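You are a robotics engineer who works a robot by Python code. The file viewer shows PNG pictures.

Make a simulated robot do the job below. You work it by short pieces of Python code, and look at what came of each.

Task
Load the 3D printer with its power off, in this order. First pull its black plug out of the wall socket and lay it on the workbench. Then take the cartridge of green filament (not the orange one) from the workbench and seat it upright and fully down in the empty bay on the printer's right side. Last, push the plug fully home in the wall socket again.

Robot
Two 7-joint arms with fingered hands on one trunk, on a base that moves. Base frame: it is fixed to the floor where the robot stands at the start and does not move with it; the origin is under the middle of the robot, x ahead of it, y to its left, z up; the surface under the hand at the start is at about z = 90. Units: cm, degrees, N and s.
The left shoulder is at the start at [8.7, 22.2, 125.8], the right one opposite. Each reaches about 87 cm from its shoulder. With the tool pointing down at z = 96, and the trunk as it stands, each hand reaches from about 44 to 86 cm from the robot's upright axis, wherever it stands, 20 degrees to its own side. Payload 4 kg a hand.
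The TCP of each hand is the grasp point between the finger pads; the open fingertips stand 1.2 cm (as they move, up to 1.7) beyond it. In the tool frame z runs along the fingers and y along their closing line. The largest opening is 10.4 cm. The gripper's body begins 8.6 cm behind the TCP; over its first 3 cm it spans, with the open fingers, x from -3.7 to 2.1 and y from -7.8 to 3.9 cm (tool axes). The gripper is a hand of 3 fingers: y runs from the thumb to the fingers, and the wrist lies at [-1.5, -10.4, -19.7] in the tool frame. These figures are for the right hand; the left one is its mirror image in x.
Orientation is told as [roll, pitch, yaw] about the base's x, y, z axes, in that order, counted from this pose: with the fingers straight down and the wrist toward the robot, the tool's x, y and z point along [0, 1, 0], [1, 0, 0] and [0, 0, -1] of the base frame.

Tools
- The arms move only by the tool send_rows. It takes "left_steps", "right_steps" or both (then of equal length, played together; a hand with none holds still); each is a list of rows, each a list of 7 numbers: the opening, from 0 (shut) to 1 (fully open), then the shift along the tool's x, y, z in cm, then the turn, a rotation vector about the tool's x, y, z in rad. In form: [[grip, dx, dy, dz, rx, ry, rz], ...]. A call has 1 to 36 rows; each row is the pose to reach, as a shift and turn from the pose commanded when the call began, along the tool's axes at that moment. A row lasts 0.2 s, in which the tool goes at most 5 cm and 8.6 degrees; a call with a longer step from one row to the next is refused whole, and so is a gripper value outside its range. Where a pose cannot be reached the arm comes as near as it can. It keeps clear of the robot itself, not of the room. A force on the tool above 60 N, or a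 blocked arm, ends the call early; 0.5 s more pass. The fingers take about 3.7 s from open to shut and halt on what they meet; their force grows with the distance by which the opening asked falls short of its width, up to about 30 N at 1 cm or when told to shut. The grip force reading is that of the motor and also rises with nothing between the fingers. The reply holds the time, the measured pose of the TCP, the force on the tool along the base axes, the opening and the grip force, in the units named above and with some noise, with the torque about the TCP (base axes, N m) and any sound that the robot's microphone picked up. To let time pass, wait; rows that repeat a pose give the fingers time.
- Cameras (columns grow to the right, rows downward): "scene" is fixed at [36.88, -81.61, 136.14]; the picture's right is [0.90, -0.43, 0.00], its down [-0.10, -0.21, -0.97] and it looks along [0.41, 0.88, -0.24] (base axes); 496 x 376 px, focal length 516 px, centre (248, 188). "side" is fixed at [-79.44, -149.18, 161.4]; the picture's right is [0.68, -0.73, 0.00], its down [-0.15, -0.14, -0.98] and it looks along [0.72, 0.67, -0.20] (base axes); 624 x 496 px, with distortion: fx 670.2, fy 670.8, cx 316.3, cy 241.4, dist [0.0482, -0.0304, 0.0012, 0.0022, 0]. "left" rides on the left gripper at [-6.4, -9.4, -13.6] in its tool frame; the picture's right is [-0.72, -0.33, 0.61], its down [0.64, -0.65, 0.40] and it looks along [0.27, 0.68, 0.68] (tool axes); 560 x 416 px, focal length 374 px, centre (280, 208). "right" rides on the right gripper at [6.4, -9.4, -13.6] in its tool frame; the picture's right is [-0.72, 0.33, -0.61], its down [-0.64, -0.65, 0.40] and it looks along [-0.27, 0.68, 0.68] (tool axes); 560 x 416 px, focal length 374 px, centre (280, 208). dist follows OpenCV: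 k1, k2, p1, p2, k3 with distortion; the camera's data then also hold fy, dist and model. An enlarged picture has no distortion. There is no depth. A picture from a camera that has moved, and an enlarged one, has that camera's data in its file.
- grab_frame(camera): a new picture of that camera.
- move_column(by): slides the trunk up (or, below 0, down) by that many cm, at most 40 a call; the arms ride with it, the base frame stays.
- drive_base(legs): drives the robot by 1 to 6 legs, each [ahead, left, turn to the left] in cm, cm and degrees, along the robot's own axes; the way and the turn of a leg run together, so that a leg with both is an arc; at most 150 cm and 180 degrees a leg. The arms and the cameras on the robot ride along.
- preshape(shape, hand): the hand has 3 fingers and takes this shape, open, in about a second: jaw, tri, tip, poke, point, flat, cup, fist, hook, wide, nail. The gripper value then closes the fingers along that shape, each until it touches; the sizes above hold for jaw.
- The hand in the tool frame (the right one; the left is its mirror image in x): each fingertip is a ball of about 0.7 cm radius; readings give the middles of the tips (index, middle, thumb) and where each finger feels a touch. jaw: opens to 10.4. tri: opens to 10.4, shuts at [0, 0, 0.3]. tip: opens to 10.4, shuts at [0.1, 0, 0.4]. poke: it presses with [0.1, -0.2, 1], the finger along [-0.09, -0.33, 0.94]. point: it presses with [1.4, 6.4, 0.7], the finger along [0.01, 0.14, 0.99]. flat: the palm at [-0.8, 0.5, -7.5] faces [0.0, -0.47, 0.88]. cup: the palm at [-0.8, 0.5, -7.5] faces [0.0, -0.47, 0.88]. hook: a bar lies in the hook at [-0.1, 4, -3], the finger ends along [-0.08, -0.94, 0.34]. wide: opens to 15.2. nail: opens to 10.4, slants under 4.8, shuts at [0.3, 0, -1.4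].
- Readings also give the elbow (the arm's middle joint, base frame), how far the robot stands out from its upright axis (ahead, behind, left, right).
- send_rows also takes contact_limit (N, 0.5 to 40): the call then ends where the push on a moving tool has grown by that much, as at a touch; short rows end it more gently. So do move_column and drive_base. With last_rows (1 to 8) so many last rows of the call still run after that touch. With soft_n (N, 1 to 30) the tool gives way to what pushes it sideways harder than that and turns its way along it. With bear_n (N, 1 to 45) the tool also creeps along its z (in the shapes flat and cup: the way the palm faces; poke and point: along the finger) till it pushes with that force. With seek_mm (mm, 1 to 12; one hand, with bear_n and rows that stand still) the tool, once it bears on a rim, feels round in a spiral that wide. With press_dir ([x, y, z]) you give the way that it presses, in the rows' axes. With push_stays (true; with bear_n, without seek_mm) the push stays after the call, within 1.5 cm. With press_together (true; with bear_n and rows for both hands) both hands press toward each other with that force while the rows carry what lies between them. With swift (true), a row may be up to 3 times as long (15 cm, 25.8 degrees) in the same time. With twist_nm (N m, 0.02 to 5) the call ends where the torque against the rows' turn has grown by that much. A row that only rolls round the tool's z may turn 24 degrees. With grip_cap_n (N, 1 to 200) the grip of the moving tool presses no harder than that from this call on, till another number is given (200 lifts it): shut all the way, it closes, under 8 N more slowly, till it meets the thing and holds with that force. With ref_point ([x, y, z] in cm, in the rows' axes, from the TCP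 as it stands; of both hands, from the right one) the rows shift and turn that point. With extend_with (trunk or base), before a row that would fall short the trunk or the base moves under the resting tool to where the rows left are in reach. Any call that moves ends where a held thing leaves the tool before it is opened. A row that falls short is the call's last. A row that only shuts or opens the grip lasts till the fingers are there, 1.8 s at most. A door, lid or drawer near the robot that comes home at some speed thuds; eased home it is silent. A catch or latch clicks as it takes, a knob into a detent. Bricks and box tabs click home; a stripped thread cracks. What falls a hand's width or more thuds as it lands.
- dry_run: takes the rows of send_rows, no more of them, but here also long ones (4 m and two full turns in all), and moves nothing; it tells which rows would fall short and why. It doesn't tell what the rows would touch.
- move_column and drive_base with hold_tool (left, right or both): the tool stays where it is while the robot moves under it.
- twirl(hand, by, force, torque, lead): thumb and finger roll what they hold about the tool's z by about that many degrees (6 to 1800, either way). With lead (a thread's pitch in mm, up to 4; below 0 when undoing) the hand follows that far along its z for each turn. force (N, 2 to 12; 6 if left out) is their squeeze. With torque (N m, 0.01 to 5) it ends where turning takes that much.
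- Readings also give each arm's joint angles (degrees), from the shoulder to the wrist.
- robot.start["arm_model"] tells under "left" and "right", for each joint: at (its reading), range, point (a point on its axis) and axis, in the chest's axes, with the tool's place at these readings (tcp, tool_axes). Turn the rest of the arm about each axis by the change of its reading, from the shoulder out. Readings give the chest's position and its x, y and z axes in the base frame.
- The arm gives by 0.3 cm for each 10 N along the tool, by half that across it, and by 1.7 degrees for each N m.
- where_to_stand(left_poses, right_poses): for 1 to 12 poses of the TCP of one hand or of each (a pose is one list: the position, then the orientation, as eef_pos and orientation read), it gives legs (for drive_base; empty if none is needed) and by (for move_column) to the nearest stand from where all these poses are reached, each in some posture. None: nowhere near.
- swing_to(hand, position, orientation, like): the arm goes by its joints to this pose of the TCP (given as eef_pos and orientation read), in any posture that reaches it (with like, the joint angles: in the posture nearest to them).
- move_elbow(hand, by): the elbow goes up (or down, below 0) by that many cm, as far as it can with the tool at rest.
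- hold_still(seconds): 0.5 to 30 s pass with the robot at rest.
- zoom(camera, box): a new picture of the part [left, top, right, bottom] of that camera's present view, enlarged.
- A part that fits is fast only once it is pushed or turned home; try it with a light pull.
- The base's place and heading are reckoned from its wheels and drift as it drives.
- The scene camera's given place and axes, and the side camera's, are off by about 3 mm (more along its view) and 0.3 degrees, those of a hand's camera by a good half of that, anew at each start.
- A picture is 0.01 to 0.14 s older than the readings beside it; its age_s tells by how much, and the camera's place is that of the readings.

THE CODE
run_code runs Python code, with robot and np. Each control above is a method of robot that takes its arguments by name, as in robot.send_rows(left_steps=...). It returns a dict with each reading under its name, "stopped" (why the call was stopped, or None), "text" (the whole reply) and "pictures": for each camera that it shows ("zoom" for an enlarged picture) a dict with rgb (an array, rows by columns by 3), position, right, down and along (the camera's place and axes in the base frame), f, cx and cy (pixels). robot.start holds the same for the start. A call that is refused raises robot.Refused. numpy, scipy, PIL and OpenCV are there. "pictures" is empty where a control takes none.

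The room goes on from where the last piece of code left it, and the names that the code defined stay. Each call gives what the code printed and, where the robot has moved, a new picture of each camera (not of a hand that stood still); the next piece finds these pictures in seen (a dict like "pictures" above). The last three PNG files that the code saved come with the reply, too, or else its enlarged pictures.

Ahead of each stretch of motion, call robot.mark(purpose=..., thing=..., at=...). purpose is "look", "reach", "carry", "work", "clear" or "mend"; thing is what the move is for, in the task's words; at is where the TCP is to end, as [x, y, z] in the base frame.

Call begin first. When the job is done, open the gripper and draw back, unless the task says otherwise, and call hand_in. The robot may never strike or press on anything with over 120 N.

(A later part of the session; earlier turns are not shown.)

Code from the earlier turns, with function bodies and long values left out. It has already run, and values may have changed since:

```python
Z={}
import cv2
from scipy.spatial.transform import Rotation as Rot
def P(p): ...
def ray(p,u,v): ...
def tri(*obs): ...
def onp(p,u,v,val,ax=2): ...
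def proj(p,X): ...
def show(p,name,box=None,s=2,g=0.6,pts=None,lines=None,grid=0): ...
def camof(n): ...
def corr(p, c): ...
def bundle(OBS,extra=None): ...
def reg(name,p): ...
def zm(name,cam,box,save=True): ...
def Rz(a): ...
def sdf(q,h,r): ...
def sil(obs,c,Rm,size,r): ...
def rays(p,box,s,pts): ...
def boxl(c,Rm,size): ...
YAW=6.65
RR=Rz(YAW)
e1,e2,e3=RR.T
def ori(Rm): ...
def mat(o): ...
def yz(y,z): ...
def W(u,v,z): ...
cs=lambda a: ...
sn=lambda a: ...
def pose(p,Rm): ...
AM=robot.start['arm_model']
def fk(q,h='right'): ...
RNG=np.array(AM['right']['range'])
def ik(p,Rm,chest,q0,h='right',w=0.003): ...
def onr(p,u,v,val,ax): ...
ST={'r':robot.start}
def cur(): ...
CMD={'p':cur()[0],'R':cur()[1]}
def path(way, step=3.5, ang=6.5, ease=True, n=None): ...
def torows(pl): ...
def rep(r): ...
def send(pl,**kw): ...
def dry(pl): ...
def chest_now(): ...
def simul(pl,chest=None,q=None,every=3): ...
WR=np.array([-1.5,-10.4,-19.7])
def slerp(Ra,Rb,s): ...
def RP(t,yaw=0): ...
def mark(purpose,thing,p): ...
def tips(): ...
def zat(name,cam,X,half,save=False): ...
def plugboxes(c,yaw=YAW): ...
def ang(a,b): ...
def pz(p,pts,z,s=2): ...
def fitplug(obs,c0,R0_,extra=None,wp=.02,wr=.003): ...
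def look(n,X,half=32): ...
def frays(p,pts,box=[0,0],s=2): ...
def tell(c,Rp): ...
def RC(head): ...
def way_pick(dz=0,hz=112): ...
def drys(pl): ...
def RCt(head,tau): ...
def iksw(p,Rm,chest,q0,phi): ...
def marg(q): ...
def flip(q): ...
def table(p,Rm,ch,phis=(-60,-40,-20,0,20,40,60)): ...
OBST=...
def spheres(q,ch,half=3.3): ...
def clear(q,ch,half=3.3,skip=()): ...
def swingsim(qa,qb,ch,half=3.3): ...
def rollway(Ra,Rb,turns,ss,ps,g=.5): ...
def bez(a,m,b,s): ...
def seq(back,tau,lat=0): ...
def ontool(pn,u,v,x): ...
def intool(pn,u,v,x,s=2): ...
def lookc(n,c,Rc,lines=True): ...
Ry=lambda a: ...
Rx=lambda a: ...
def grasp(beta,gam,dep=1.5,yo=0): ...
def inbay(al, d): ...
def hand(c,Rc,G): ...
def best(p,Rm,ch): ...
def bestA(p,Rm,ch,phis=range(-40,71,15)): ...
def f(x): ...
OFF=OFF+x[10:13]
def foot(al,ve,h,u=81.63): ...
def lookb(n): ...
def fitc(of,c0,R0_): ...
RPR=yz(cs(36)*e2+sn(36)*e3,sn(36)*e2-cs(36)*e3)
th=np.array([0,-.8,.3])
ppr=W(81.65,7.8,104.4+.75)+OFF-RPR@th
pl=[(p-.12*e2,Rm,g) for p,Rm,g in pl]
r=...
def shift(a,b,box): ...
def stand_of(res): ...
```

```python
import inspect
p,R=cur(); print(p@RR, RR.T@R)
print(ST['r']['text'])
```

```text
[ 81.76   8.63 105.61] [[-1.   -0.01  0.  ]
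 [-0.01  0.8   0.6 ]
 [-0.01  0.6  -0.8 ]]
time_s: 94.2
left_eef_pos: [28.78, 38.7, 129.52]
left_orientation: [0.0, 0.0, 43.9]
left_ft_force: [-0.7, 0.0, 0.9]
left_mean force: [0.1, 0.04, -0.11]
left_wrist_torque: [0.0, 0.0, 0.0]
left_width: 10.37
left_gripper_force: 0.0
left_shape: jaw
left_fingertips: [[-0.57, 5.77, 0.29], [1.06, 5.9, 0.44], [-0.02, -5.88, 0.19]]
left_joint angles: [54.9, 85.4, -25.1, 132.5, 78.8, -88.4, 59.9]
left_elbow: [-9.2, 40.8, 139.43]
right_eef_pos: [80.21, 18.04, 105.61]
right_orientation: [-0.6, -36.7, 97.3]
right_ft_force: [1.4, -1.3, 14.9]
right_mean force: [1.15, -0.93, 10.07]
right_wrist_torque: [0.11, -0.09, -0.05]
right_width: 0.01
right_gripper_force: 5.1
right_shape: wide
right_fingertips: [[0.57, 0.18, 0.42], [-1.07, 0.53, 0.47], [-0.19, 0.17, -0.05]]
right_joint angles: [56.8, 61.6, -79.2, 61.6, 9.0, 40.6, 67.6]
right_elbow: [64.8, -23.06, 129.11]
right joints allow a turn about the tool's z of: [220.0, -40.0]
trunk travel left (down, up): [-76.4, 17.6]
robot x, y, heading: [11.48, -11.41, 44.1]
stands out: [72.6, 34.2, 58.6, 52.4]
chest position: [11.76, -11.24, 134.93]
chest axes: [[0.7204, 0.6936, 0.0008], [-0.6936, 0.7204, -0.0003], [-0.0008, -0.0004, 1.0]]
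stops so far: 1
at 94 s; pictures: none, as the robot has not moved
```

```python
from PIL import Image
for c in ['scene','side','right']:
    r=robot.grab_frame(camera=c)
    Image.fromarray(r['pictures'][c]['rgb']).resize((r['pictures'][c]['rgb'].shape[1]*2,r['pictures'][c]['rgb'].shape[0]*2),Image.LANCZOS).save(f'/tmp/now_{c}.png')
import dis
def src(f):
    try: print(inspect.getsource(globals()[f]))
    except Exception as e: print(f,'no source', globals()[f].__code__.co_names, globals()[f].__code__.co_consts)
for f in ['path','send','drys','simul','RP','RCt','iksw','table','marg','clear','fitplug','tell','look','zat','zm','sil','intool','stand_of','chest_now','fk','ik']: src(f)
```

```text
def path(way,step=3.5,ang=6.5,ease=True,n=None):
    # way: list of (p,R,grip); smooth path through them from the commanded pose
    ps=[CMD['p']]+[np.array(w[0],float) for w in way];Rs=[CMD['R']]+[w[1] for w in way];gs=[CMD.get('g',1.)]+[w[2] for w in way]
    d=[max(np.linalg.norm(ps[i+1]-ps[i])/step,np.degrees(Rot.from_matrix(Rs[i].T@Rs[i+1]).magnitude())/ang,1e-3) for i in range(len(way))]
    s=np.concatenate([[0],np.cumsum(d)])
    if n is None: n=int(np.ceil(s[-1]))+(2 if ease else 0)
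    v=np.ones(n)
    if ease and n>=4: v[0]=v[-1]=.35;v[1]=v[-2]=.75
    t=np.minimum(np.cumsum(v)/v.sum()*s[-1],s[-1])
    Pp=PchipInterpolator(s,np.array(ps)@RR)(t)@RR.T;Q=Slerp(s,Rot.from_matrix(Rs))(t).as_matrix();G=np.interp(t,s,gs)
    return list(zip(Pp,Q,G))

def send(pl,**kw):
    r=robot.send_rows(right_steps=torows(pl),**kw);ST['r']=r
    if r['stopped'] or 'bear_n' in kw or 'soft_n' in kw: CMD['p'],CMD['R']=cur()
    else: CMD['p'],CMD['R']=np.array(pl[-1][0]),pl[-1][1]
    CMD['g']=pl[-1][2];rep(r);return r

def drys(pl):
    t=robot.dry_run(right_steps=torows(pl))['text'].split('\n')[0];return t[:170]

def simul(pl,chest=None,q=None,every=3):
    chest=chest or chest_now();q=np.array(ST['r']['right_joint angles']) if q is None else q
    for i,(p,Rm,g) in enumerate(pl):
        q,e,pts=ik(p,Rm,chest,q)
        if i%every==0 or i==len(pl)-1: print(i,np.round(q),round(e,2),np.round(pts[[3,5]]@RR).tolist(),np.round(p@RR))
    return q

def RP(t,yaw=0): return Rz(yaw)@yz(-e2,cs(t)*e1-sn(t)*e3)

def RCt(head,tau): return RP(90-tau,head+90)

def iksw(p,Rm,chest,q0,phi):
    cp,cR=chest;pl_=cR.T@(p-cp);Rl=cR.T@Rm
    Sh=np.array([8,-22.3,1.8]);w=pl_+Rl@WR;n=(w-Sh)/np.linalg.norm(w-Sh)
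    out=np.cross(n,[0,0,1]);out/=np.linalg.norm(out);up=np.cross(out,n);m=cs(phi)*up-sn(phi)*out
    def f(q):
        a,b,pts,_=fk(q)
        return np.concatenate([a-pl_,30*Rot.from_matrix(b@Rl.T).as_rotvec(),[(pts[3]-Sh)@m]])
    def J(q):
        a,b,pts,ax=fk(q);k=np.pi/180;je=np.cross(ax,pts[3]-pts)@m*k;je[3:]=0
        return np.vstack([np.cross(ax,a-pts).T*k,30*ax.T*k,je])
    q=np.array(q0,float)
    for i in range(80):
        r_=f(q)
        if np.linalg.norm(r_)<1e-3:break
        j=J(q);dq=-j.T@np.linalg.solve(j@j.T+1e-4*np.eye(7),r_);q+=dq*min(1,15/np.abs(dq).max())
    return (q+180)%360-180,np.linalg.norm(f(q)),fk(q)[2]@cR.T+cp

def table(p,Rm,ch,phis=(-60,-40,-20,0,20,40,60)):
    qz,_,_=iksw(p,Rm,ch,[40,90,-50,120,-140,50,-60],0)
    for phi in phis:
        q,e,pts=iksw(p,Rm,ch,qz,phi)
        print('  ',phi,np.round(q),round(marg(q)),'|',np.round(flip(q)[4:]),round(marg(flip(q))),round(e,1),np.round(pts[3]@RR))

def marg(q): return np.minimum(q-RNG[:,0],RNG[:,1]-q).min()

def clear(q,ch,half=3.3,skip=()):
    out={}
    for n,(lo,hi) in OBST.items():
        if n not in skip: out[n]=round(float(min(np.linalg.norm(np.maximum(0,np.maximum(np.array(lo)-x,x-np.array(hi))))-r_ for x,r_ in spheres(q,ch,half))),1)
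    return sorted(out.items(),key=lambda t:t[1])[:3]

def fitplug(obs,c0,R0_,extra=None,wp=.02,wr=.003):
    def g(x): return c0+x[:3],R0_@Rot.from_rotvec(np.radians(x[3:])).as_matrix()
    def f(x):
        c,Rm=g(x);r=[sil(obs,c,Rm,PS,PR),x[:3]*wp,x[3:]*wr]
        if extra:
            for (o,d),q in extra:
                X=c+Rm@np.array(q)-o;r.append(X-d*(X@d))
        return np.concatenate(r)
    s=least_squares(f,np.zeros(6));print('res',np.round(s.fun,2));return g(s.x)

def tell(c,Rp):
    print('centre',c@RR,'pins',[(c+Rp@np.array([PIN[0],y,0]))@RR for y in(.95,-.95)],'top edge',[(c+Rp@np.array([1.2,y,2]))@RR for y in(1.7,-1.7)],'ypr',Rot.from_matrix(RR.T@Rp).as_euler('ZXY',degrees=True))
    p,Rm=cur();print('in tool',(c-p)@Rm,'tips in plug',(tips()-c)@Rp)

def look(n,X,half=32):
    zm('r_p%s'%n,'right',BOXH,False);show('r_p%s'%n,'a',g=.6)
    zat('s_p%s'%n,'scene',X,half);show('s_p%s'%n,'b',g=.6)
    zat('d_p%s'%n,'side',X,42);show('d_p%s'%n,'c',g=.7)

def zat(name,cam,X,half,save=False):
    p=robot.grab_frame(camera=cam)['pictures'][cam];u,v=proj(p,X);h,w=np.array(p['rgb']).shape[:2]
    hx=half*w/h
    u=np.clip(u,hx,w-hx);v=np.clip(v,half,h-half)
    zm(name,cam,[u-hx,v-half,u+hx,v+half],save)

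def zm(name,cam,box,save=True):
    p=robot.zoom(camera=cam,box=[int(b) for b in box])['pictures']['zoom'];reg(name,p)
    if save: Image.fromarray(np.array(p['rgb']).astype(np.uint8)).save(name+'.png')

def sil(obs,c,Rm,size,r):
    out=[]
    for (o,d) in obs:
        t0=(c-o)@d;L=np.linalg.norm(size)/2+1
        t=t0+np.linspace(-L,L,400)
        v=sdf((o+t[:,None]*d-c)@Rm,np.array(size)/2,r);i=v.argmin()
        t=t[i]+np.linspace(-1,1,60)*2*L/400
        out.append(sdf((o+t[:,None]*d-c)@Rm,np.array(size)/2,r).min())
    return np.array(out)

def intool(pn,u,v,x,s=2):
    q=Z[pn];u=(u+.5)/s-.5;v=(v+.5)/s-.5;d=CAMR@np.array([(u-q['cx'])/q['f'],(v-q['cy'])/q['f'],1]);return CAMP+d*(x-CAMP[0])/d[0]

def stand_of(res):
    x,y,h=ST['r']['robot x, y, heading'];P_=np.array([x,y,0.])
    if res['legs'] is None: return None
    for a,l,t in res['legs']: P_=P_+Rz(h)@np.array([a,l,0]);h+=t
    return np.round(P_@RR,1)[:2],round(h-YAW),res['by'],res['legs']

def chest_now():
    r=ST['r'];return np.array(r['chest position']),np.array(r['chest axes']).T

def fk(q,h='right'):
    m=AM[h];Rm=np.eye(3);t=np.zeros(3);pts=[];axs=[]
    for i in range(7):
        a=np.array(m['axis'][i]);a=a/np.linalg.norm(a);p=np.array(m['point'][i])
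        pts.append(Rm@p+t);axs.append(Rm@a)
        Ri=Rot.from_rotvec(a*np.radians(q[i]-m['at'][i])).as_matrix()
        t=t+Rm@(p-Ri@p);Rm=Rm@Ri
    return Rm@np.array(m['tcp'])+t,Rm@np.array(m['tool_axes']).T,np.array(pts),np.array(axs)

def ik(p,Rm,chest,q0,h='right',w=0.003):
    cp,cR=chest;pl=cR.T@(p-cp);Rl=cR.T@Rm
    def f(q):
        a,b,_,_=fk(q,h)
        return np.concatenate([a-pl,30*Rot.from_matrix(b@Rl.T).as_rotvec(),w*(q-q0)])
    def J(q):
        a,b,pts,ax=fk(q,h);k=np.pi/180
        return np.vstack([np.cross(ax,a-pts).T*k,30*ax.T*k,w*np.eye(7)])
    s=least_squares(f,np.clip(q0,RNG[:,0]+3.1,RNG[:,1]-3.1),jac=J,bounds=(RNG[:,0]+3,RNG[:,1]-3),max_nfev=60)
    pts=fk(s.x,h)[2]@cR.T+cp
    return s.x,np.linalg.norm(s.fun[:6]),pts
at 94 s; pictures: now_scene.png, now_side.png, now_right.png
```

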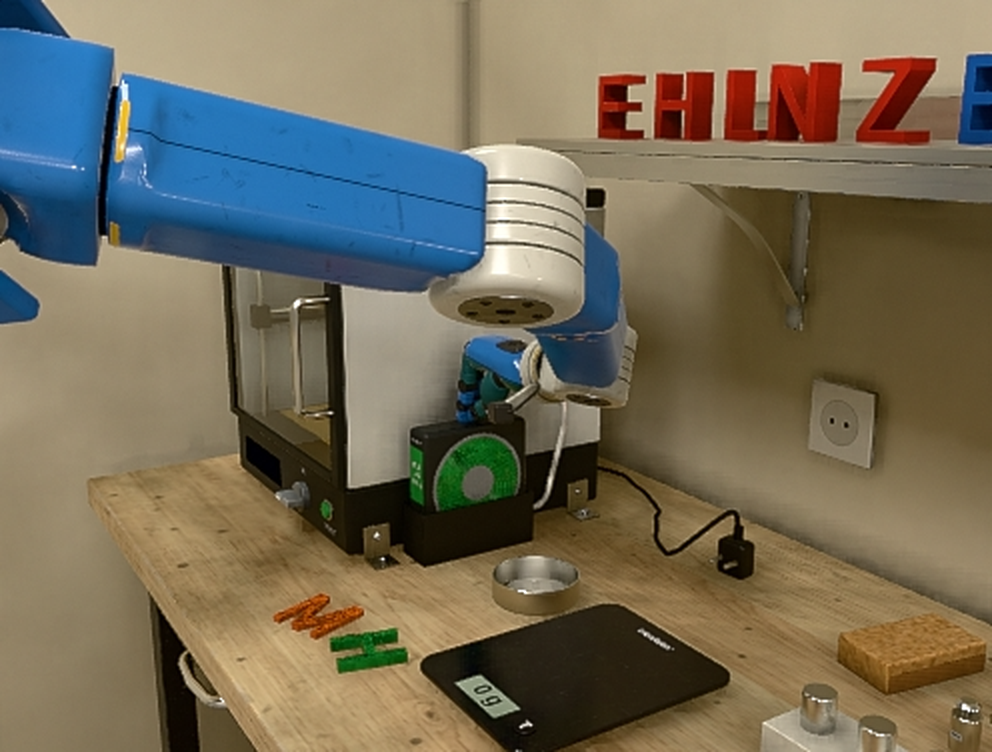

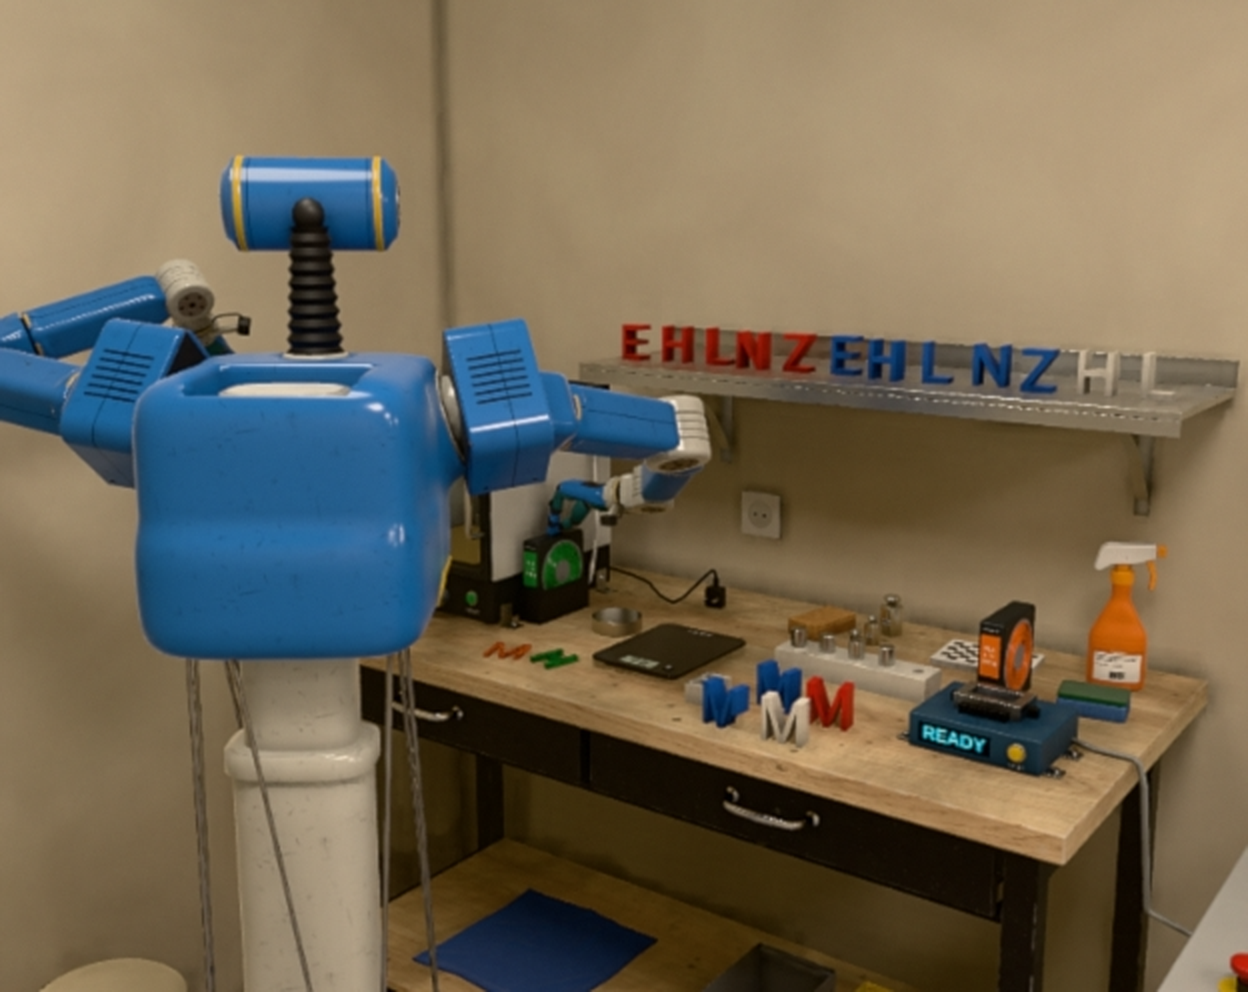

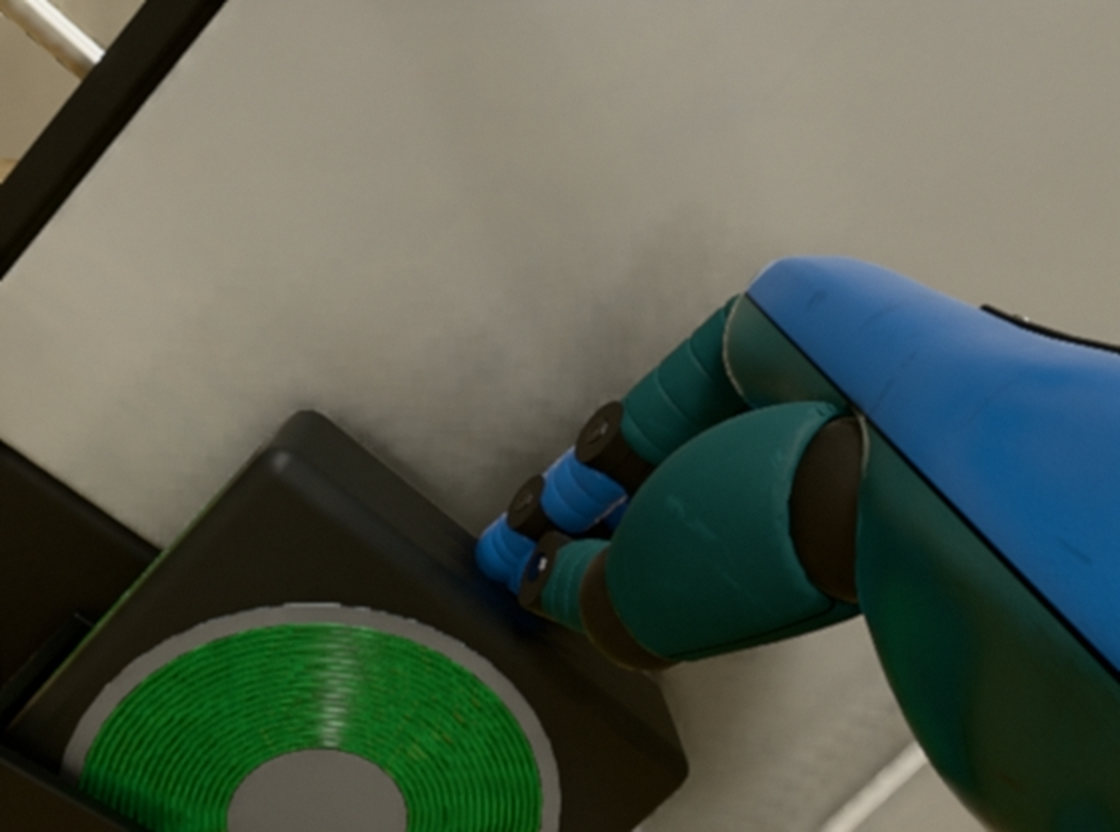

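```python
print(OBST.keys()); print(RNG)
for P0 in (70,80,85,90,94,97,100,103,106):
    res=robot.where_to_stand(right_poses=[pose(W(102.2,-11.8,92.2),RP(P0,7))])
    print(P0,stand_of(res))
for P0 in (90,97,100):
    res=robot.where_to_stand(right_poses=[pose(W(102.2,-11.8,92.2),RP(P0,7)),pose(W(114.2,-13.1,105.2),RP(15,0))])
    print(P0,'both',stand_of(res))
```

```text
dict_keys(['printer', 'shelf', 'letters', 'wall', 'bench', 'cart', 'bay', 'bracket', 'plug', 'clutter', 'orange', 'scale'])
[[ -66.  170.]
 [ -23.  147.]
 [-147.  147.]
 [   2.  144.]
 [-164.  164.]
 [-115.  115.]
 [-172.  172.]]
70 (array([ 20.6, -14.1]), 67, -20.0, [[7.5, -7.5, 0.0], [0.0, 0.0, 30.0]])
80 (array([ 20.6, -14.1]), 67, -20.0, [[7.5, -7.5, 0.0], [0.0, 0.0, 30.0]])
85 (array([26.6, -9.5]), 97, -20.0, [[15.0, -7.5, 0.0], [0.0, 0.0, 60.0]])
90 (array([26.6, -9.5]), 97, -20.0, [[15.0, -7.5, 0.0], [0.0, 0.0, 60.0]])
94 (array([26.6, -9.5]), 97, -20.0, [[15.0, -7.5, 0.0], [0.0, 0.0, 60.0]])
97 (array([26.6, -9.5]), 97, -20.0, [[15.0, -7.5, 0.0], [0.0, 0.0, 60.0]])
100 (array([26.6, -9.5]), 97, -20.0, [[15.0, -7.5, 0.0], [0.0, 0.0, 60.0]])
103 (array([26.6, -9.5]), 97, -20.0, [[15.0, -7.5, 0.0], [0.0, 0.0, 60.0]])
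106 (array([26.6, -9.5]), 97, -20.0, [[15.0, -7.5, 0.0], [0.0, 0.0, 60.0]])
90 both (array([26.6, -9.5]), 97, -20.0, [[15.0, -7.5, 0.0], [0.0, 0.0, 60.0]])
97 both (array([26.6, -9.5]), 97, -20.0, [[15.0, -7.5, 0.0], [0.0, 0.0, 60.0]])
100 both (array([26.6, -9.5]), 97, -20.0, [[15.0, -7.5, 0.0], [0.0, 0.0, 60.0]])
at 94 s; pictures: scene, side
```

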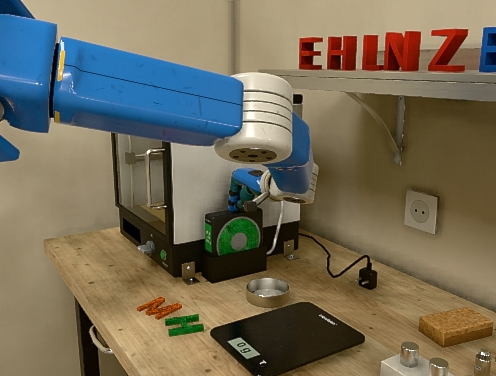

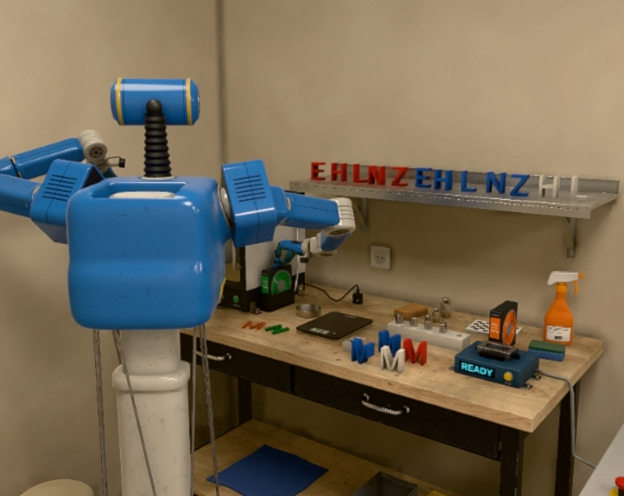

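```python
cpn,cRn=chest_now()
def CH(a=11,l=0,z=122): 
    c=cpn+cRn@np.array([a,l,0]);c[2]=z;return c,cRn
print((CH()[0]+cRn@np.array([8,-22.3,1.8]))@RR)
def best(p,Rm,ch,phis=range(-60,81,20),fam=1):
    qz,_,_=iksw(p,Rm,ch,[40,90,-50,120,-140,50,-60],0);out=[]
    for phi in phis:
        q,e,pts=iksw(p,Rm,ch,qz,phi)
        if q[5]*fam<0:q=flip(q)
        out.append((phi,q,e))
    return out
for z in (112,122,130):
  for t in (-15,-5,5,15):
    print('z',z,'t',t)
    for phi,q,e in best(W(114.2,-13.1,105),RP(t,0),CH(z=z),phis=(-30,0,30,60)):
        print('    ',phi,np.round(q),round(marg(q)),round(e,1),clear(q,CH(z=z),2.4,skip=('wall','plug')))
```

```text
[ 39.   -18.77 123.81]
z 112 t -15
     -30 [ 47.  48. -31.  51. 137.  77.  13.] 27 0.0 [('cart', -1.9), ('scale', 0.6), ('clutter', 1.7)]
     0 [ 58.  57. -64.  52. 161.  84.  24.] 3 0.0 [('cart', 0.5), ('bracket', 2.7), ('bench', 3.2)]
     30 [  73.   59.  -99.   52. -175.   85.   37.] -11 0.0 [('bracket', 2.7), ('cart', 2.9), ('bench', 3.2)]
     60 [  86.   53. -133.   52. -151.   81.   49.] 13 0.0 [('bracket', 2.7), ('bench', 3.2), ('cart', 4.8)]
z 112 t -5
     -30 [ 46.  51. -29.  58. 147.  79.   0.] 17 0.0 [('cart', -1.6), ('bracket', 0.1), ('clutter', 0.4)]
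     0 [ 59.  61. -63.  59. 171.  84.  14.] -7 0.0 [('bracket', 0.1), ('cart', 1.3), ('clutter', 3.5)]
     30 [  77.   63. -100.   59. -167.   83.   28.] -3 0.0 [('bracket', 0.1), ('cart', 4.0), ('bench', 6.6)]
     60 [  93.   56. -136.   59. -144.   77.   42.] 11 0.0 [('bracket', 0.1), ('cart', 6.3), ('bench', 6.6)]
z 112 t 5
     -30 [ 47.  53. -28.  62. 157.  81. -11.] 7 0.0 [('bracket', -2.2), ('cart', -1.0), ('clutter', 0.4)]
     0 [  61.   64.  -62.   63. -180.   84.    4.] -16 0.0 [('bracket', -2.2), ('cart', 2.0), ('clutter', 4.5)]
     30 [  81.   66. -102.   63. -158.   81.   19.] 6 0.0 [('bracket', -2.2), ('cart', 5.0), ('printer', 8.3)]
     60 [  98.   58. -139.   62. -136.   73.   32.] 8 0.0 [('bracket', -2.2), ('cart', 7.4), ('printer', 8.3)]
z 112 t 15
     -30 [ 50.  54. -28.  62. 167.  84. -21.] -3 0.0 [('bracket', -2.4), ('cart', -0.3), ('clutter', 1.3)]
     0 [  64.   65.  -63.   63. -170.   85.   -6.] -6 0.0 [('bracket', -2.4), ('cart', 2.8), ('clutter', 6.0)]
     30 [  85.   67. -103.   63. -148.   79.    9.] 16 0.0 [('bracket', -2.4), ('cart', 5.8), ('printer', 8.3)]
     60 [ 102.   59. -141.   62. -127.   69.   20.] 6 0.0 [('bracket', -2.4), ('printer', 8.3), ('cart', 8.3)]
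z 122 t -15
     -30 [ 49.  38. -36.  30. 131.  72.  30.] 28 0.0 [('bracket', 2.7), ('bench', 3.2), ('cart', 4.0)]
     0 [ 55.  43. -67.  30. 158.  77.  36.] 6 0.0 [('bracket', 2.7), ('bench', 3.2), ('scale', 4.8)]
     30 [  63.   44.  -97.   30. -177.   78.   44.] -13 0.0 [('bracket', 2.7), ('bench', 3.2), ('scale', 5.5)]
     60 [  70.   41. -127.   30. -152.   76.   51.] 12 0.0 [('bracket', 2.7), ('bench', 3.2), ('scale', 5.9)]
z 122 t -5
     -30 [ 45.  43. -32.  45. 141.  74.  13.] 23 0.0 [('bracket', 0.1), ('cart', 3.7), ('scale', 6.2)]
     0 [ 54.  51. -64.  45. 166.  79.  24.] -2 0.0 [('bracket', 0.1), ('bench', 6.6), ('bay', 7.0)]
     30 [  66.   53.  -97.   45. -170.   80.   35.] -6 0.0 [('bracket', 0.1), ('bench', 6.6), ('bay', 7.0)]
     60 [  77.   48. -130.   45. -147.   76.   45.] 17 0.0 [('bracket', 0.1), ('bench', 6.6), ('bay', 7.0)]
z 122 t 5
     -30 [ 44.  46. -31.  52. 151.  76.  -0.] 13 0.0 [('bracket', -2.2), ('cart', 4.3), ('clutter', 5.9)]
     0 [ 55.  55. -63.  53. 175.  80.  13.] -11 0.0 [('bracket', -2.2), ('printer', 8.3), ('cart', 8.6)]
     30 [  70.   57.  -98.   53. -162.   78.   26.] 2 0.0 [('bracket', -2.2), ('printer', 8.3), ('bay', 8.9)]
     60 [  83.   52. -132.   52. -140.   72.   37.] 15 0.0 [('bracket', -2.2), ('shelf', 8.0), ('printer', 8.3)]
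z 122 t 15
     -30 [ 45.  48. -30.  55. 161.  78. -12.] 3 0.0 [('bracket', -2.4), ('cart', 5.4), ('clutter', 6.5)]
     0 [  57.   58.  -63.   56. -175.   80.    2.] -11 0.0 [('bracket', -2.4), ('printer', 8.3), ('cart', 9.9)]
     30 [  73.   60.  -99.   56. -153.   76.   16.] 11 0.0 [('bracket', -2.4), ('printer', 8.3), ('shelf', 8.8)]
     60 [  88.   54. -134.   55. -131.   68.   27.] 13 0.0 [('bracket', -2.4), ('shelf', 6.8), ('printer', 8.3)]
z 130 t -15
     -30 [ 56.  32. -93.  11. 179.  69.  48.] -15 2.2 [('bracket', 1.9), ('bench', 4.7), ('scale', 6.2)]
     0 [  57.   32. -102.   11. -173.   69.   49.] -9 2.2 [('bracket', 1.9), ('bench', 4.7), ('scale', 6.2)]
     30 [  58.   32. -114.   11. -161.   69.   50.] 3 2.2 [('bracket', 1.8), ('bench', 4.7), ('scale', 6.2)]
     60 [ 55.  32. -87.  10. 173.  69.  48.] -9 2.2 [('bracket', 1.9), ('bench', 4.7), ('scale', 6.2)]
z 130 t -5
     -30 [  59.   33. -103.   12. -165.   65.   39.] -1 0.2 [('bracket', -0.0), ('bench', 6.7), ('bay', 7.0)]
     0 [  59.   33. -111.   12. -158.   65.   40.] 6 0.2 [('bracket', -0.0), ('bench', 6.7), ('bay', 7.0)]
     30 [  60.   32. -122.   12. -148.   64.   41.] 10 0.2 [('bracket', -0.0), ('bench', 6.7), ('bay', 7.0)]
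     60 [  58.   32. -101.   10. -168.   65.   39.] -4 0.2 [('bracket', -0.0), ('bench', 6.7), ('bay', 7.0)]
z 130 t 5
     -30 [ 46.  39. -35.  34. 147.  69.  12.] 17 0.0 [('bracket', -2.2), ('printer', 8.3), ('bay', 8.9)]
     0 [ 53.  44. -66.  35. 172.  72.  21.] -8 0.0 [('bracket', -2.2), ('printer', 8.3), ('bay', 8.9)]
     30 [  62.   46.  -97.   35. -165.   72.   30.] -1 0.0 [('bracket', -2.2), ('printer', 8.3), ('bay', 8.9)]
     60 [  70.   42. -127.   35. -141.   68.   38.] 20 0.0 [('bracket', -2.2), ('printer', 8.3), ('bay', 8.9)]
z 130 t 15
     -30 [ 45.  42. -33.  42. 157.  71.  -2.] 7 0.0 [('bracket', -2.4), ('printer', 8.3), ('cart', 10.1)]
     0 [  54.   49.  -65.   42. -179.   73.    9.] -15 0.0 [('bracket', -2.4), ('printer', 8.3), ('shelf', 11.2)]
     30 [  65.   51.  -97.   43. -156.   71.   20.] 8 0.0 [('bracket', -2.4), ('printer', 8.3), ('shelf', 8.4)]
     60 [  75.   47. -129.   42. -133.   65.   29.] 18 0.0 [('bracket', -2.4), ('shelf', 6.6), ('printer', 8.3)]
at 94 s; pictures: none, as the robot has not moved
```

```python
print(np.array(AM['right']['axis'][6])@np.array(AM['right']['tool_axes']).T)
def showb(lbl,p,Rm,ch,phis=(0,30,60)):
    Sh=ch[0]+ch[1]@np.array([8,-22.3,1.8])
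    print(lbl,'dist',round(np.linalg.norm(p+Rm@WR-Sh),1))
    for phi,q,e in best(p,Rm,ch,phis=phis):
        print('    ',phi,np.round(q),round(marg(q)),round(e,1),clear(q,ch,2.4,skip=('wall','plug','bench')))
ch=CH(a=12.3,z=121)
print((ch[0]+cRn@np.array([8,-22.3,1.8]))@RR)
for P in (85,90,95): showb(f'pick {P}',W(102.3,-11.8,92.1),RP(P,7),ch)
for yaw in (7,20,35):
  for P in (44,105,120,134): showb(f'yaw {yaw} P {P}',W(91,-13,92.2),RP(P,yaw),ch,phis=(30,60))
```

```text
[-0.   0.6  0.8]
[ 40.04 -17.98 122.81]
pick 85 dist 61.1
     0 [  62.   58.  -64.   50. -126.   98.  -54.] 17 0.0 [('bracket', -2.1), ('printer', 7.4), ('cart', 10.4)]
     30 [  77.   60. -100.   51. -101.   87.  -49.] 28 0.0 [('bracket', -2.1), ('printer', 7.4), ('shelf', 7.6)]
     60 [  90.   54. -134.   50.  -75.   74.  -50.] 13 0.0 [('bracket', -2.1), ('shelf', 5.2), ('printer', 7.4)]
pick 90 dist 62.7
     0 [  65.   54.  -66.   41. -124.   99.  -61.] 16 0.0 [('bracket', -2.8), ('printer', 7.2), ('cart', 10.5)]
     30 [ 76.  55. -99.  41. -98.  89. -57.] 26 0.0 [('bracket', -2.8), ('printer', 7.2), ('shelf', 8.0)]
     60 [  87.   51. -132.   40.  -71.   79.  -58.] 15 0.0 [('bracket', -2.8), ('shelf', 6.2), ('printer', 7.2)]
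pick 95 dist 64.3
     0 [  69.   47.  -69.   25. -123.   98.  -70.] 17 0.0 [('bracket', -2.7), ('printer', 7.0), ('cart', 10.5)]
     30 [ 75.  48. -98.  25. -97.  92. -68.] 23 0.0 [('bracket', -2.7), ('printer', 7.0), ('shelf', 9.3)]
     60 [  81.   45. -128.   25.  -70.   86.  -69.] 19 0.0 [('bracket', -2.7), ('printer', 7.0), ('shelf', 8.4)]
yaw 7 P 44 dist 41.3
     30 [  73.   79. -105.  112. -140.   93.   20.] 22 0.0 [('scale', 2.3), ('shelf', 8.6), ('bay', 8.7)]
     60 [ 104.   64. -148.  111. -127.   75.   37.] -1 0.0 [('scale', 2.3), ('shelf', 6.8), ('bay', 8.7)]
yaw 7 P 105 dist 56.7
     30 [  79.   68. -102.   69.  -90.   99.  -50.] 16 0.0 [('bracket', 1.5), ('scale', 4.4), ('shelf', 6.9)]
     60 [  98.   59. -140.   68.  -66.   83.  -54.] 7 0.0 [('bracket', 1.5), ('shelf', 4.2), ('scale', 4.4)]
yaw 7 P 120 dist 61.8
     30 [ 75.  57. -99.  46. -87. 110. -70.] 5 0.0 [('bracket', -1.3), ('scale', 4.4), ('printer', 7.2)]
     60 [  87.   52. -133.   46.  -62.   99.  -73.] 14 0.0 [('bracket', -1.3), ('scale', 4.4), ('shelf', 6.6)]
yaw 7 P 134 dist 66.3
     30 [  69.   39.  -75.   11. -115.  121.  -97.] -6 1.2 [('bracket', 0.2), ('scale', 3.6), ('printer', 6.9)]
     60 [  69.   39.  -78.   12. -112.  120.  -97.] -5 1.2 [('bracket', 0.2), ('scale', 3.6), ('printer', 6.9)]
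yaw 20 P 44 dist 38.9
     30 [  68.   86. -103.  118. -153.   85.   13.] 11 0.0 [('scale', 2.4), ('shelf', 10.1), ('clutter', 10.8)]
     60 [ 105.   70. -152.  116. -143.   71.   35.] -5 0.0 [('scale', 2.4), ('shelf', 7.3), ('clutter', 10.8)]
yaw 20 P 105 dist 54.5
     30 [  80.   70. -103.   77.  -96.   96.  -56.] 19 0.0 [('bracket', 4.0), ('scale', 4.2), ('shelf', 6.9)]
     60 [ 101.   60. -142.   76.  -73.   77.  -58.] 5 0.0 [('bracket', 4.0), ('scale', 4.2), ('shelf', 4.4)]
yaw 20 P 120 dist 59.6
     30 [  77.   60. -100.   58.  -93.  106.  -73.] 9 0.0 [('bracket', 1.1), ('scale', 4.2), ('printer', 5.9)]
     60 [  92.   54. -136.   57.  -68.   92.  -76.] 11 0.0 [('bracket', 1.1), ('scale', 4.2), ('shelf', 5.6)]
yaw 20 P 134 dist 64.1
     30 [ 72.  45. -98.  29. -97. 115. -96.] 0 0.0 [('bracket', 2.1), ('scale', 4.2), ('printer', 4.5)]
     60 [  79.   43. -128.   28.  -70.  108.  -97.] 7 0.0 [('bracket', 2.1), ('scale', 4.2), ('printer', 4.5)]
yaw 35 P 44 dist 37.5
     30 [  56.   94.  -93.  121. -165.   71.    4.] -1 0.0 [('scale', 2.0), ('clutter', 9.8), ('cart', 11.9)]
     60 [ 106.   77. -157.  119. -163.   64.   31.] -10 0.0 [('scale', 2.0), ('shelf', 8.5), ('clutter', 9.8)]
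yaw 35 P 105 dist 51.7
     30 [  81.   74. -104.   86. -104.   91.  -63.] 24 0.0 [('scale', 3.6), ('bracket', 6.7), ('shelf', 7.0)]
     60 [ 105.   62. -145.   85.  -83.   71.  -62.] 2 0.0 [('scale', 3.6), ('shelf', 5.0), ('bracket', 6.7)]
yaw 35 P 120 dist 56.6
     30 [  78.   64. -102.   70. -100.  101.  -78.] 14 0.0 [('scale', 3.6), ('bracket', 4.1), ('printer', 5.1)]
     60 [  97.   56. -139.   69.  -76.   84.  -79.] 8 0.0 [('scale', 3.6), ('bracket', 4.1), ('printer', 5.1)]
yaw 35 P 134 dist 61.1
     30 [  75.   54. -100.   51. -101.  110.  -94.] 5 0.0 [('printer', 2.8), ('scale', 3.6), ('bracket', 4.4)]
     60 [  87.   48. -133.   50.  -75.   97.  -94.] 14 0.0 [('printer', 2.8), ('scale', 3.6), ('bracket', 4.4)]
at 94 s; pictures: none, as the robot has not moved
```

```python
p0,R0c=cur()
G5=5.2/15.2
way=[(W(81.5,6.6,108.6),R0c,0.0),
     (W(76,0.5,110.5),RCt(108,22),0.06),
     (W(68,-6,111.5),RCt(150,2),0.16),
     (W(65.5,-11,112.5),RCt(195,-8),0.25),
     (W(66.5,-16,114),RCt(240,-5),G5),
     (W(69.5,-19.5,115.5),RP(84,7),G5)]
pl=path(way,step=3.5,ang=7.8)
print(len(pl),drys(pl))
q=np.array(ST['r']['right_joint angles']);ch0=chest_now()
for i,(p,Rm,g) in enumerate(pl):
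    q,e,pts=ik(p,Rm,ch0,q)
    if i%2==0 or i==len(pl)-1: print(i,np.round(q),round(e,2),np.round(pts[[3,5]]@RR).tolist(),np.round(p@RR,1),clear(q,ch0,2.5))
```

```text
32 right hand would fall short: row 31, 32 (row 31: joint 3, 4 at its end (1 is at the shoulder); short by 0.1 cm and 97.0 degrees; another posture of the arm reaches the la
0 [ 57.  63. -79.  63.   9.  41.  69.] 0.0 [[62.0, -32.0, 130.0], [83.0, -12.0, 116.0]] [ 81.7   7.9 106.8] [('printer', -0.4), ('shelf', 8.1), ('bay', 8.7)]
2 [ 65.  68. -87.  66.   3.  45.  79.] 0.0 [[62.0, -32.0, 134.0], [84.0, -13.0, 121.0]] [ 81.    5.3 109.2] [('printer', 2.0), ('shelf', 4.2), ('letters', 8.7)]
4 [ 75.  66. -97.  61.  -8.  56.  93.] 0.0 [[62.0, -30.0, 137.0], [86.0, -12.0, 125.0]] [ 79.4   3.3 109.9] [('shelf', 0.6), ('printer', 3.7), ('letters', 4.4)]
6 [  81.   62. -104.   55.  -15.   69.  102.] 0.0 [[63.0, -26.0, 138.0], [87.0, -9.0, 127.0]] [ 77.4   1.7 110.3] [('shelf', -1.9), ('letters', 1.7), ('printer', 4.8)]
8 [  84.   60. -107.   56.  -20.   76.  102.] 0.0 [[63.0, -25.0, 139.0], [87.0, -7.0, 129.0]] [ 75.1  -0.3 110.6] [('shelf', -3.1), ('letters', 0.8), ('printer', 6.0)]
10 [  86.   67. -107.   70.  -25.   74.   92.] 0.0 [[62.0, -29.0, 141.0], [83.0, -8.0, 130.0]] [ 72.1  -2.5 111. ] [('shelf', -2.9), ('letters', 2.4), ('printer', 8.4)]
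12 [  88.   73. -106.   82.  -31.   72.   83.] 0.0 [[61.0, -32.0, 143.0], [80.0, -9.0, 131.0]] [ 69.2  -4.7 111.3] [('shelf', 0.3), ('letters', 5.1), ('printer', 11.2)]
14 [  88.   77. -105.   89.  -35.   75.   72.] 0.0 [[61.0, -34.0, 143.0], [78.0, -9.0, 131.0]] [ 67.5  -6.7 111.6] [('shelf', 2.3), ('letters', 6.9), ('cart', 11.9)]
16 [  88.   78. -104.   91.  -38.   81.   60.] 0.0 [[61.0, -34.0, 144.0], [77.0, -10.0, 132.0]] [ 66.4  -8.4 111.9] [('shelf', 3.1), ('letters', 7.6), ('cart', 11.0)]
18 [  88.   79. -103.   93.  -42.   86.   48.] 0.0 [[60.0, -35.0, 144.0], [76.0, -9.0, 132.0]] [ 65.7 -10.  112.3] [('shelf', 3.9), ('letters', 8.3), ('cart', 10.7)]
20 [  89.   79. -103.   94.  -46.   92.   36.] 0.0 [[60.0, -35.0, 144.0], [76.0, -9.0, 132.0]] [ 65.5 -11.6 112.7] [('shelf', 4.6), ('letters', 8.9), ('cart', 10.9)]
22 [  90.   79. -103.   96.  -53.   98.   26.] 0.0 [[60.0, -34.0, 144.0], [75.0, -8.0, 133.0]] [ 65.8 -13.4 113.1] [('shelf', 5.6), ('letters', 10.0), ('cart', 11.6)]
24 [  91.   79. -103.   99.  -61.  102.   16.] 0.0 [[60.0, -35.0, 145.0], [73.0, -7.0, 134.0]] [ 66.2 -15.1 113.7] [('shelf', 6.1), ('letters', 11.3), ('cart', 12.6)]
26 [  93.   81. -104.  105.  -70.  104.    7.] 0.0 [[60.0, -35.0, 145.0], [70.0, -7.0, 134.0]] [ 66.8 -16.7 114.3] [('shelf', 6.6), ('letters', 11.8), ('printer', 13.4)]
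28 [  95.   84. -104.  112.  -82.  104.   -1.] 0.0 [[59.0, -37.0, 146.0], [67.0, -8.0, 135.0]] [ 67.9 -18.1 114.8] [('shelf', 7.9), ('letters', 12.9), ('printer', 14.2)]
30 [  96.   87. -105.  118.  -92.  103.  -10.] 0.0 [[58.0, -38.0, 146.0], [65.0, -9.0, 135.0]] [ 69.2 -19.3 115.4] [('shelf', 9.5), ('letters', 14.3), ('printer', 15.8)]
31 [  96.   88. -106.  120.  -95.  103.  -11.] 0.0 [[58.0, -39.0, 146.0], [65.0, -10.0, 135.0]] [ 69.5 -19.5 115.5] [('shelf', 9.8), ('letters', 14.6), ('printer', 16.2)]
at 94 s; pictures: scene, side
```

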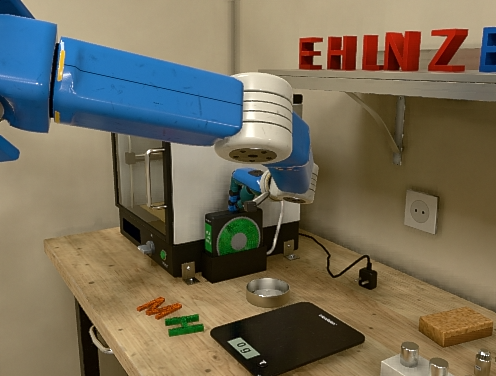

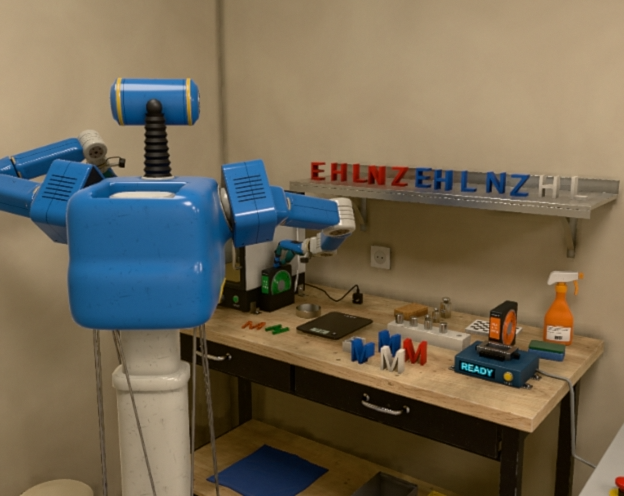

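```python
way=[(W(81.2,6.6,108.4),R0c,0.0),
     (W(75,2,109.3),RCt(93,35),0.03),
     (W(68,-2,109.6),RCt(108,24),0.08),
     (W(64.5,-6.5,110),RCt(150,4),0.17),
     (W(64,-11,111),RCt(195,-6),0.26),
     (W(66,-16,112.5),RCt(238,-3),G5),
     (W(69.5,-19.5,114),RP(86,-3),G5)]
pl=path(way,step=3.8,ang=7.8)
print(len(pl),drys(pl),np.degrees(Rot.from_matrix(R0c.T@pl[-1][1]).magnitude()))
q=np.array(ST['r']['right_joint angles']);ch0=chest_now()
for i,(p,Rm,g) in enumerate(pl):
    q,e,pts=ik(p,Rm,ch0,q)
    if i%2==0 or i==len(pl)-1: print(i,np.round(q),round(e,2),np.round(pts[[3,5]]@RR).tolist(),np.round(p@RR,1),clear(q,ch0,2.5))
```

```text
34 every row is in reach 177.98592371676753
0 [ 57.  64. -79.  64.   9.  40.  68.] 0.0 [[62.0, -32.0, 130.0], [83.0, -12.0, 116.0]] [ 81.6   7.8 106.9] [('printer', -0.3), ('shelf', 8.1), ('bay', 8.7)]
2 [ 64.  68. -87.  67.   4.  43.  81.] 0.0 [[62.0, -33.0, 134.0], [84.0, -13.0, 120.0]] [ 80.4   5.5 108.7] [('printer', 1.9), ('shelf', 5.0), ('letters', 9.7)]
4 [ 73.  66. -97.  61.  -3.  53.  98.] 0.0 [[62.0, -30.0, 136.0], [86.0, -12.0, 123.0]] [ 79.    4.3 109. ] [('shelf', 2.0), ('printer', 2.8), ('letters', 6.4)]
6 [  78.   60. -104.   53.   -7.   66.  111.] 0.0 [[63.0, -26.0, 137.0], [87.0, -10.0, 124.0]] [ 77.1   3.3 109.1] [('shelf', 0.2), ('printer', 3.4), ('letters', 4.5)]
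8 [  80.   58. -108.   51.  -11.   75.  117.] 0.0 [[63.0, -25.0, 137.0], [87.0, -8.0, 125.0]] [ 74.3   1.6 109.3] [('shelf', -0.1), ('letters', 3.9), ('printer', 4.6)]
10 [  86.   71. -110.   79.  -20.   63.  112.] 0.0 [[62.0, -31.0, 142.0], [80.0, -9.0, 127.0]] [ 68.2  -1.8 109.6] [('shelf', 1.2), ('letters', 6.4), ('printer', 7.5)]
12 [  87.   74. -109.   86.  -25.   65.  102.] 0.0 [[61.0, -32.0, 142.0], [78.0, -9.0, 128.0]] [ 66.3  -3.7 109.7] [('shelf', 2.5), ('letters', 7.7), ('printer', 9.3)]
14 [  88.   76. -108.   90.  -30.   66.   92.] 0.0 [[61.0, -33.0, 143.0], [77.0, -9.0, 129.0]] [ 65.2  -5.  109.8] [('shelf', 3.8), ('letters', 8.9), ('cart', 9.6)]
16 [  88.   78. -107.   95.  -35.   68.   81.] 0.0 [[61.0, -34.0, 143.0], [75.0, -9.0, 129.0]] [ 64.5  -6.3 110. ] [('shelf', 5.1), ('cart', 8.7), ('letters', 10.0)]
18 [  88.   78. -106.   95.  -38.   74.   69.] 0.0 [[61.0, -34.0, 143.0], [75.0, -9.0, 130.0]] [ 64.3  -7.7 110.2] [('shelf', 5.2), ('cart', 8.4), ('letters', 10.0)]
20 [  88.   78. -105.   96.  -41.   80.   57.] 0.0 [[61.0, -34.0, 143.0], [75.0, -9.0, 130.0]] [ 64.1  -9.2 110.5] [('shelf', 5.3), ('cart', 8.4), ('letters', 10.1)]
22 [  88.   79. -104.   97.  -45.   85.   45.] 0.0 [[60.0, -35.0, 144.0], [74.0, -9.0, 131.0]] [ 64.  -10.7 110.9] [('shelf', 5.8), ('cart', 8.6), ('letters', 10.5)]
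24 [  89.   78. -104.   98.  -50.   91.   35.] 0.0 [[61.0, -34.0, 144.0], [74.0, -8.0, 131.0]] [ 64.2 -12.3 111.4] [('shelf', 6.6), ('cart', 9.1), ('letters', 11.2)]
26 [  90.   78. -104.  100.  -57.   97.   25.] 0.0 [[60.0, -34.0, 144.0], [73.0, -7.0, 132.0]] [ 64.9 -14.1 111.9] [('shelf', 7.6), ('cart', 10.2), ('letters', 12.1)]
28 [  92.   79. -105.  103.  -65.  101.   14.] 0.0 [[60.0, -34.0, 145.0], [71.0, -7.0, 132.0]] [ 65.9 -15.9 112.5] [('shelf', 7.5), ('cart', 11.6), ('letters', 12.7)]
30 [  93.   81. -106.  108.  -76.  102.    5.] 0.0 [[60.0, -35.0, 145.0], [69.0, -7.0, 133.0]] [ 67.4 -17.6 113.1] [('shelf', 7.6), ('letters', 12.8), ('printer', 13.4)]
32 [  95.   84. -107.  113.  -86.  103.   -4.] 0.0 [[59.0, -37.0, 146.0], [67.0, -9.0, 133.0]] [ 69.1 -19.2 113.9] [('shelf', 7.9), ('letters', 13.0), ('printer', 14.7)]
33 [  95.   85. -107.  114.  -88.  102.   -6.] 0.0 [[59.0, -37.0, 146.0], [67.0, -9.0, 134.0]] [ 69.5 -19.5 114. ] [('shelf', 8.0), ('letters', 13.1), ('printer', 15.0)]
at 94 s; pictures: scene, side
```

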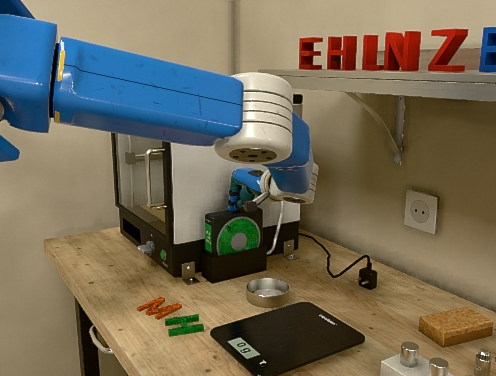

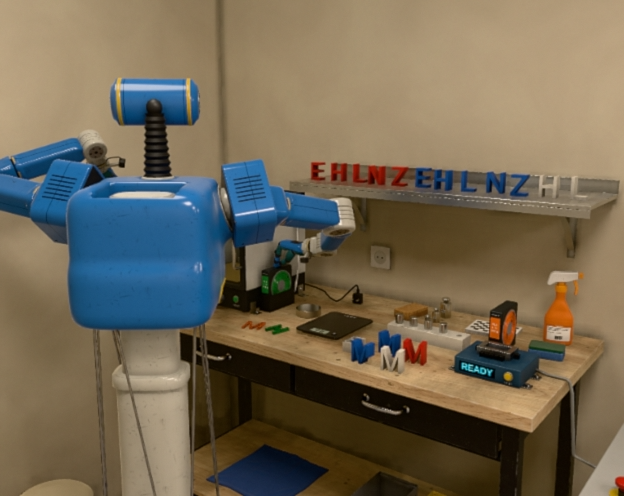

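```python
def RL(head,lean):
    h=cs(head)*e1+sn(head)*e2
    return yz(cs(lean)*h+sn(lean)*e3,sn(lean)*h-cs(lean)*e3)
print(np.degrees(Rot.from_matrix(R0c.T@RL(90,36)).magnitude()))
way=[(W(81.2,6.6,108.4),R0c,0.0),
     (W(75,2,109.3),RL(96,31),0.03),
     (W(68.5,-2.5,109.6),RL(115,20),0.08),
     (W(65,-7,110),RL(152,6),0.17),
     (W(64.5,-11.5,111),RL(195,-2),0.26),
     (W(66.3,-16,112.5),RL(236,-2),G5),
     (W(69.5,-19.5,114),RP(86,-3),G5)]
pl=path(way,step=3.6,ang=7.8)
print(len(pl),drys(pl),np.degrees(Rot.from_matrix(R0c.T@pl[-1][1]).magnitude()))
q=np.array(ST['r']['right_joint angles']);ch0=chest_now()
for i,(p,Rm,g) in enumerate(pl):
    q,e,pts=ik(p,Rm,ch0,q)
    if i%2==0 or i==len(pl)-1: print(i,np.round(q),round(e,2),np.round(pts[[3,5]]@RR).tolist(),np.round(p@RR,1),clear(q,ch0,2.5))
```

```text
0.90009233162462
28 every row is in reach 177.98592371676753
0 [ 57.  64. -79.  64.   9.  41.  69.] 0.0 [[62.0, -32.0, 130.0], [83.0, -12.0, 116.0]] [ 81.7   7.9 106.9] [('printer', -0.4), ('shelf', 8.1), ('bay', 8.7)]
2 [ 58.  74. -82.  77.   7.  39.  71.] 0.0 [[61.0, -36.0, 134.0], [81.0, -15.0, 120.0]] [ 78.5   4.2 109. ] [('printer', 3.2), ('shelf', 6.8), ('letters', 11.4)]
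4 [ 62.  82. -87.  89.  -1.  41.  75.] 0.0 [[60.0, -39.0, 137.0], [78.0, -17.0, 122.0]] [ 72.5   0.3 109.4] [('shelf', 6.4), ('printer', 6.9), ('letters', 11.5)]
6 [ 69.  84. -92.  93. -14.  49.  80.] 0.0 [[59.0, -39.0, 139.0], [77.0, -17.0, 125.0]] [ 68.4  -2.6 109.6] [('shelf', 5.4), ('printer', 9.8), ('letters', 10.6)]
8 [ 73.  84. -94.  93. -22.  59.  78.] 0.0 [[60.0, -38.0, 140.0], [77.0, -15.0, 126.0]] [ 66.5  -4.6 109.8] [('shelf', 4.3), ('letters', 9.5), ('cart', 11.3)]
10 [ 76.  81. -95.  93. -30.  68.  75.] 0.0 [[60.0, -37.0, 141.0], [77.0, -13.0, 128.0]] [ 65.3  -6.2 109.9] [('shelf', 3.9), ('letters', 9.0), ('cart', 9.6)]
12 [ 79.  79. -96.  92. -37.  76.  69.] 0.0 [[61.0, -36.0, 141.0], [77.0, -11.0, 129.0]] [ 64.9  -7.8 110.1] [('shelf', 3.8), ('letters', 8.8), ('cart', 8.9)]
14 [ 81.  78. -96.  94. -43.  83.  61.] 0.0 [[61.0, -35.0, 142.0], [76.0, -9.0, 130.0]] [ 64.6  -9.4 110.4] [('shelf', 4.5), ('cart', 8.7), ('letters', 9.3)]
16 [ 83.  78. -96.  96. -50.  89.  53.] 0.0 [[61.0, -35.0, 142.0], [74.0, -8.0, 131.0]] [ 64.5 -10.9 110.8] [('shelf', 6.0), ('cart', 8.8), ('letters', 10.6)]
18 [ 84.  78. -96.  99. -56.  94.  43.] 0.0 [[61.0, -35.0, 143.0], [73.0, -7.0, 131.0]] [ 64.6 -12.6 111.3] [('shelf', 7.3), ('cart', 9.3), ('letters', 11.8)]
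20 [ 85.  79. -97. 102. -62.  99.  31.] 0.0 [[61.0, -35.0, 143.0], [72.0, -7.0, 132.0]] [ 65.3 -14.3 111.9] [('shelf', 8.1), ('cart', 10.4), ('printer', 12.6)]
22 [ 86.  80. -97. 105. -69. 102.  19.] 0.0 [[60.0, -35.0, 143.0], [71.0, -7.0, 133.0]] [ 66.3 -16.  112.5] [('shelf', 7.5), ('cart', 11.8), ('letters', 12.7)]
24 [ 87.  82. -98. 109. -79. 105.   8.] 0.0 [[60.0, -36.0, 144.0], [69.0, -8.0, 133.0]] [ 67.6 -17.7 113.2] [('shelf', 7.6), ('letters', 12.7), ('printer', 13.5)]
26 [ 88.  85. -99. 113. -88. 105.  -3.] 0.0 [[59.0, -38.0, 145.0], [67.0, -9.0, 133.0]] [ 69.2 -19.2 113.9] [('shelf', 7.9), ('letters', 13.0), ('printer', 14.7)]
27 [ 89.  86. -99. 114. -90. 105.  -5.] 0.0 [[59.0, -38.0, 145.0], [67.0, -9.0, 134.0]] [ 69.5 -19.5 114. ] [('shelf', 8.0), ('letters', 13.1), ('printer', 15.0)]
at 94 s; pictures: scene, side
```

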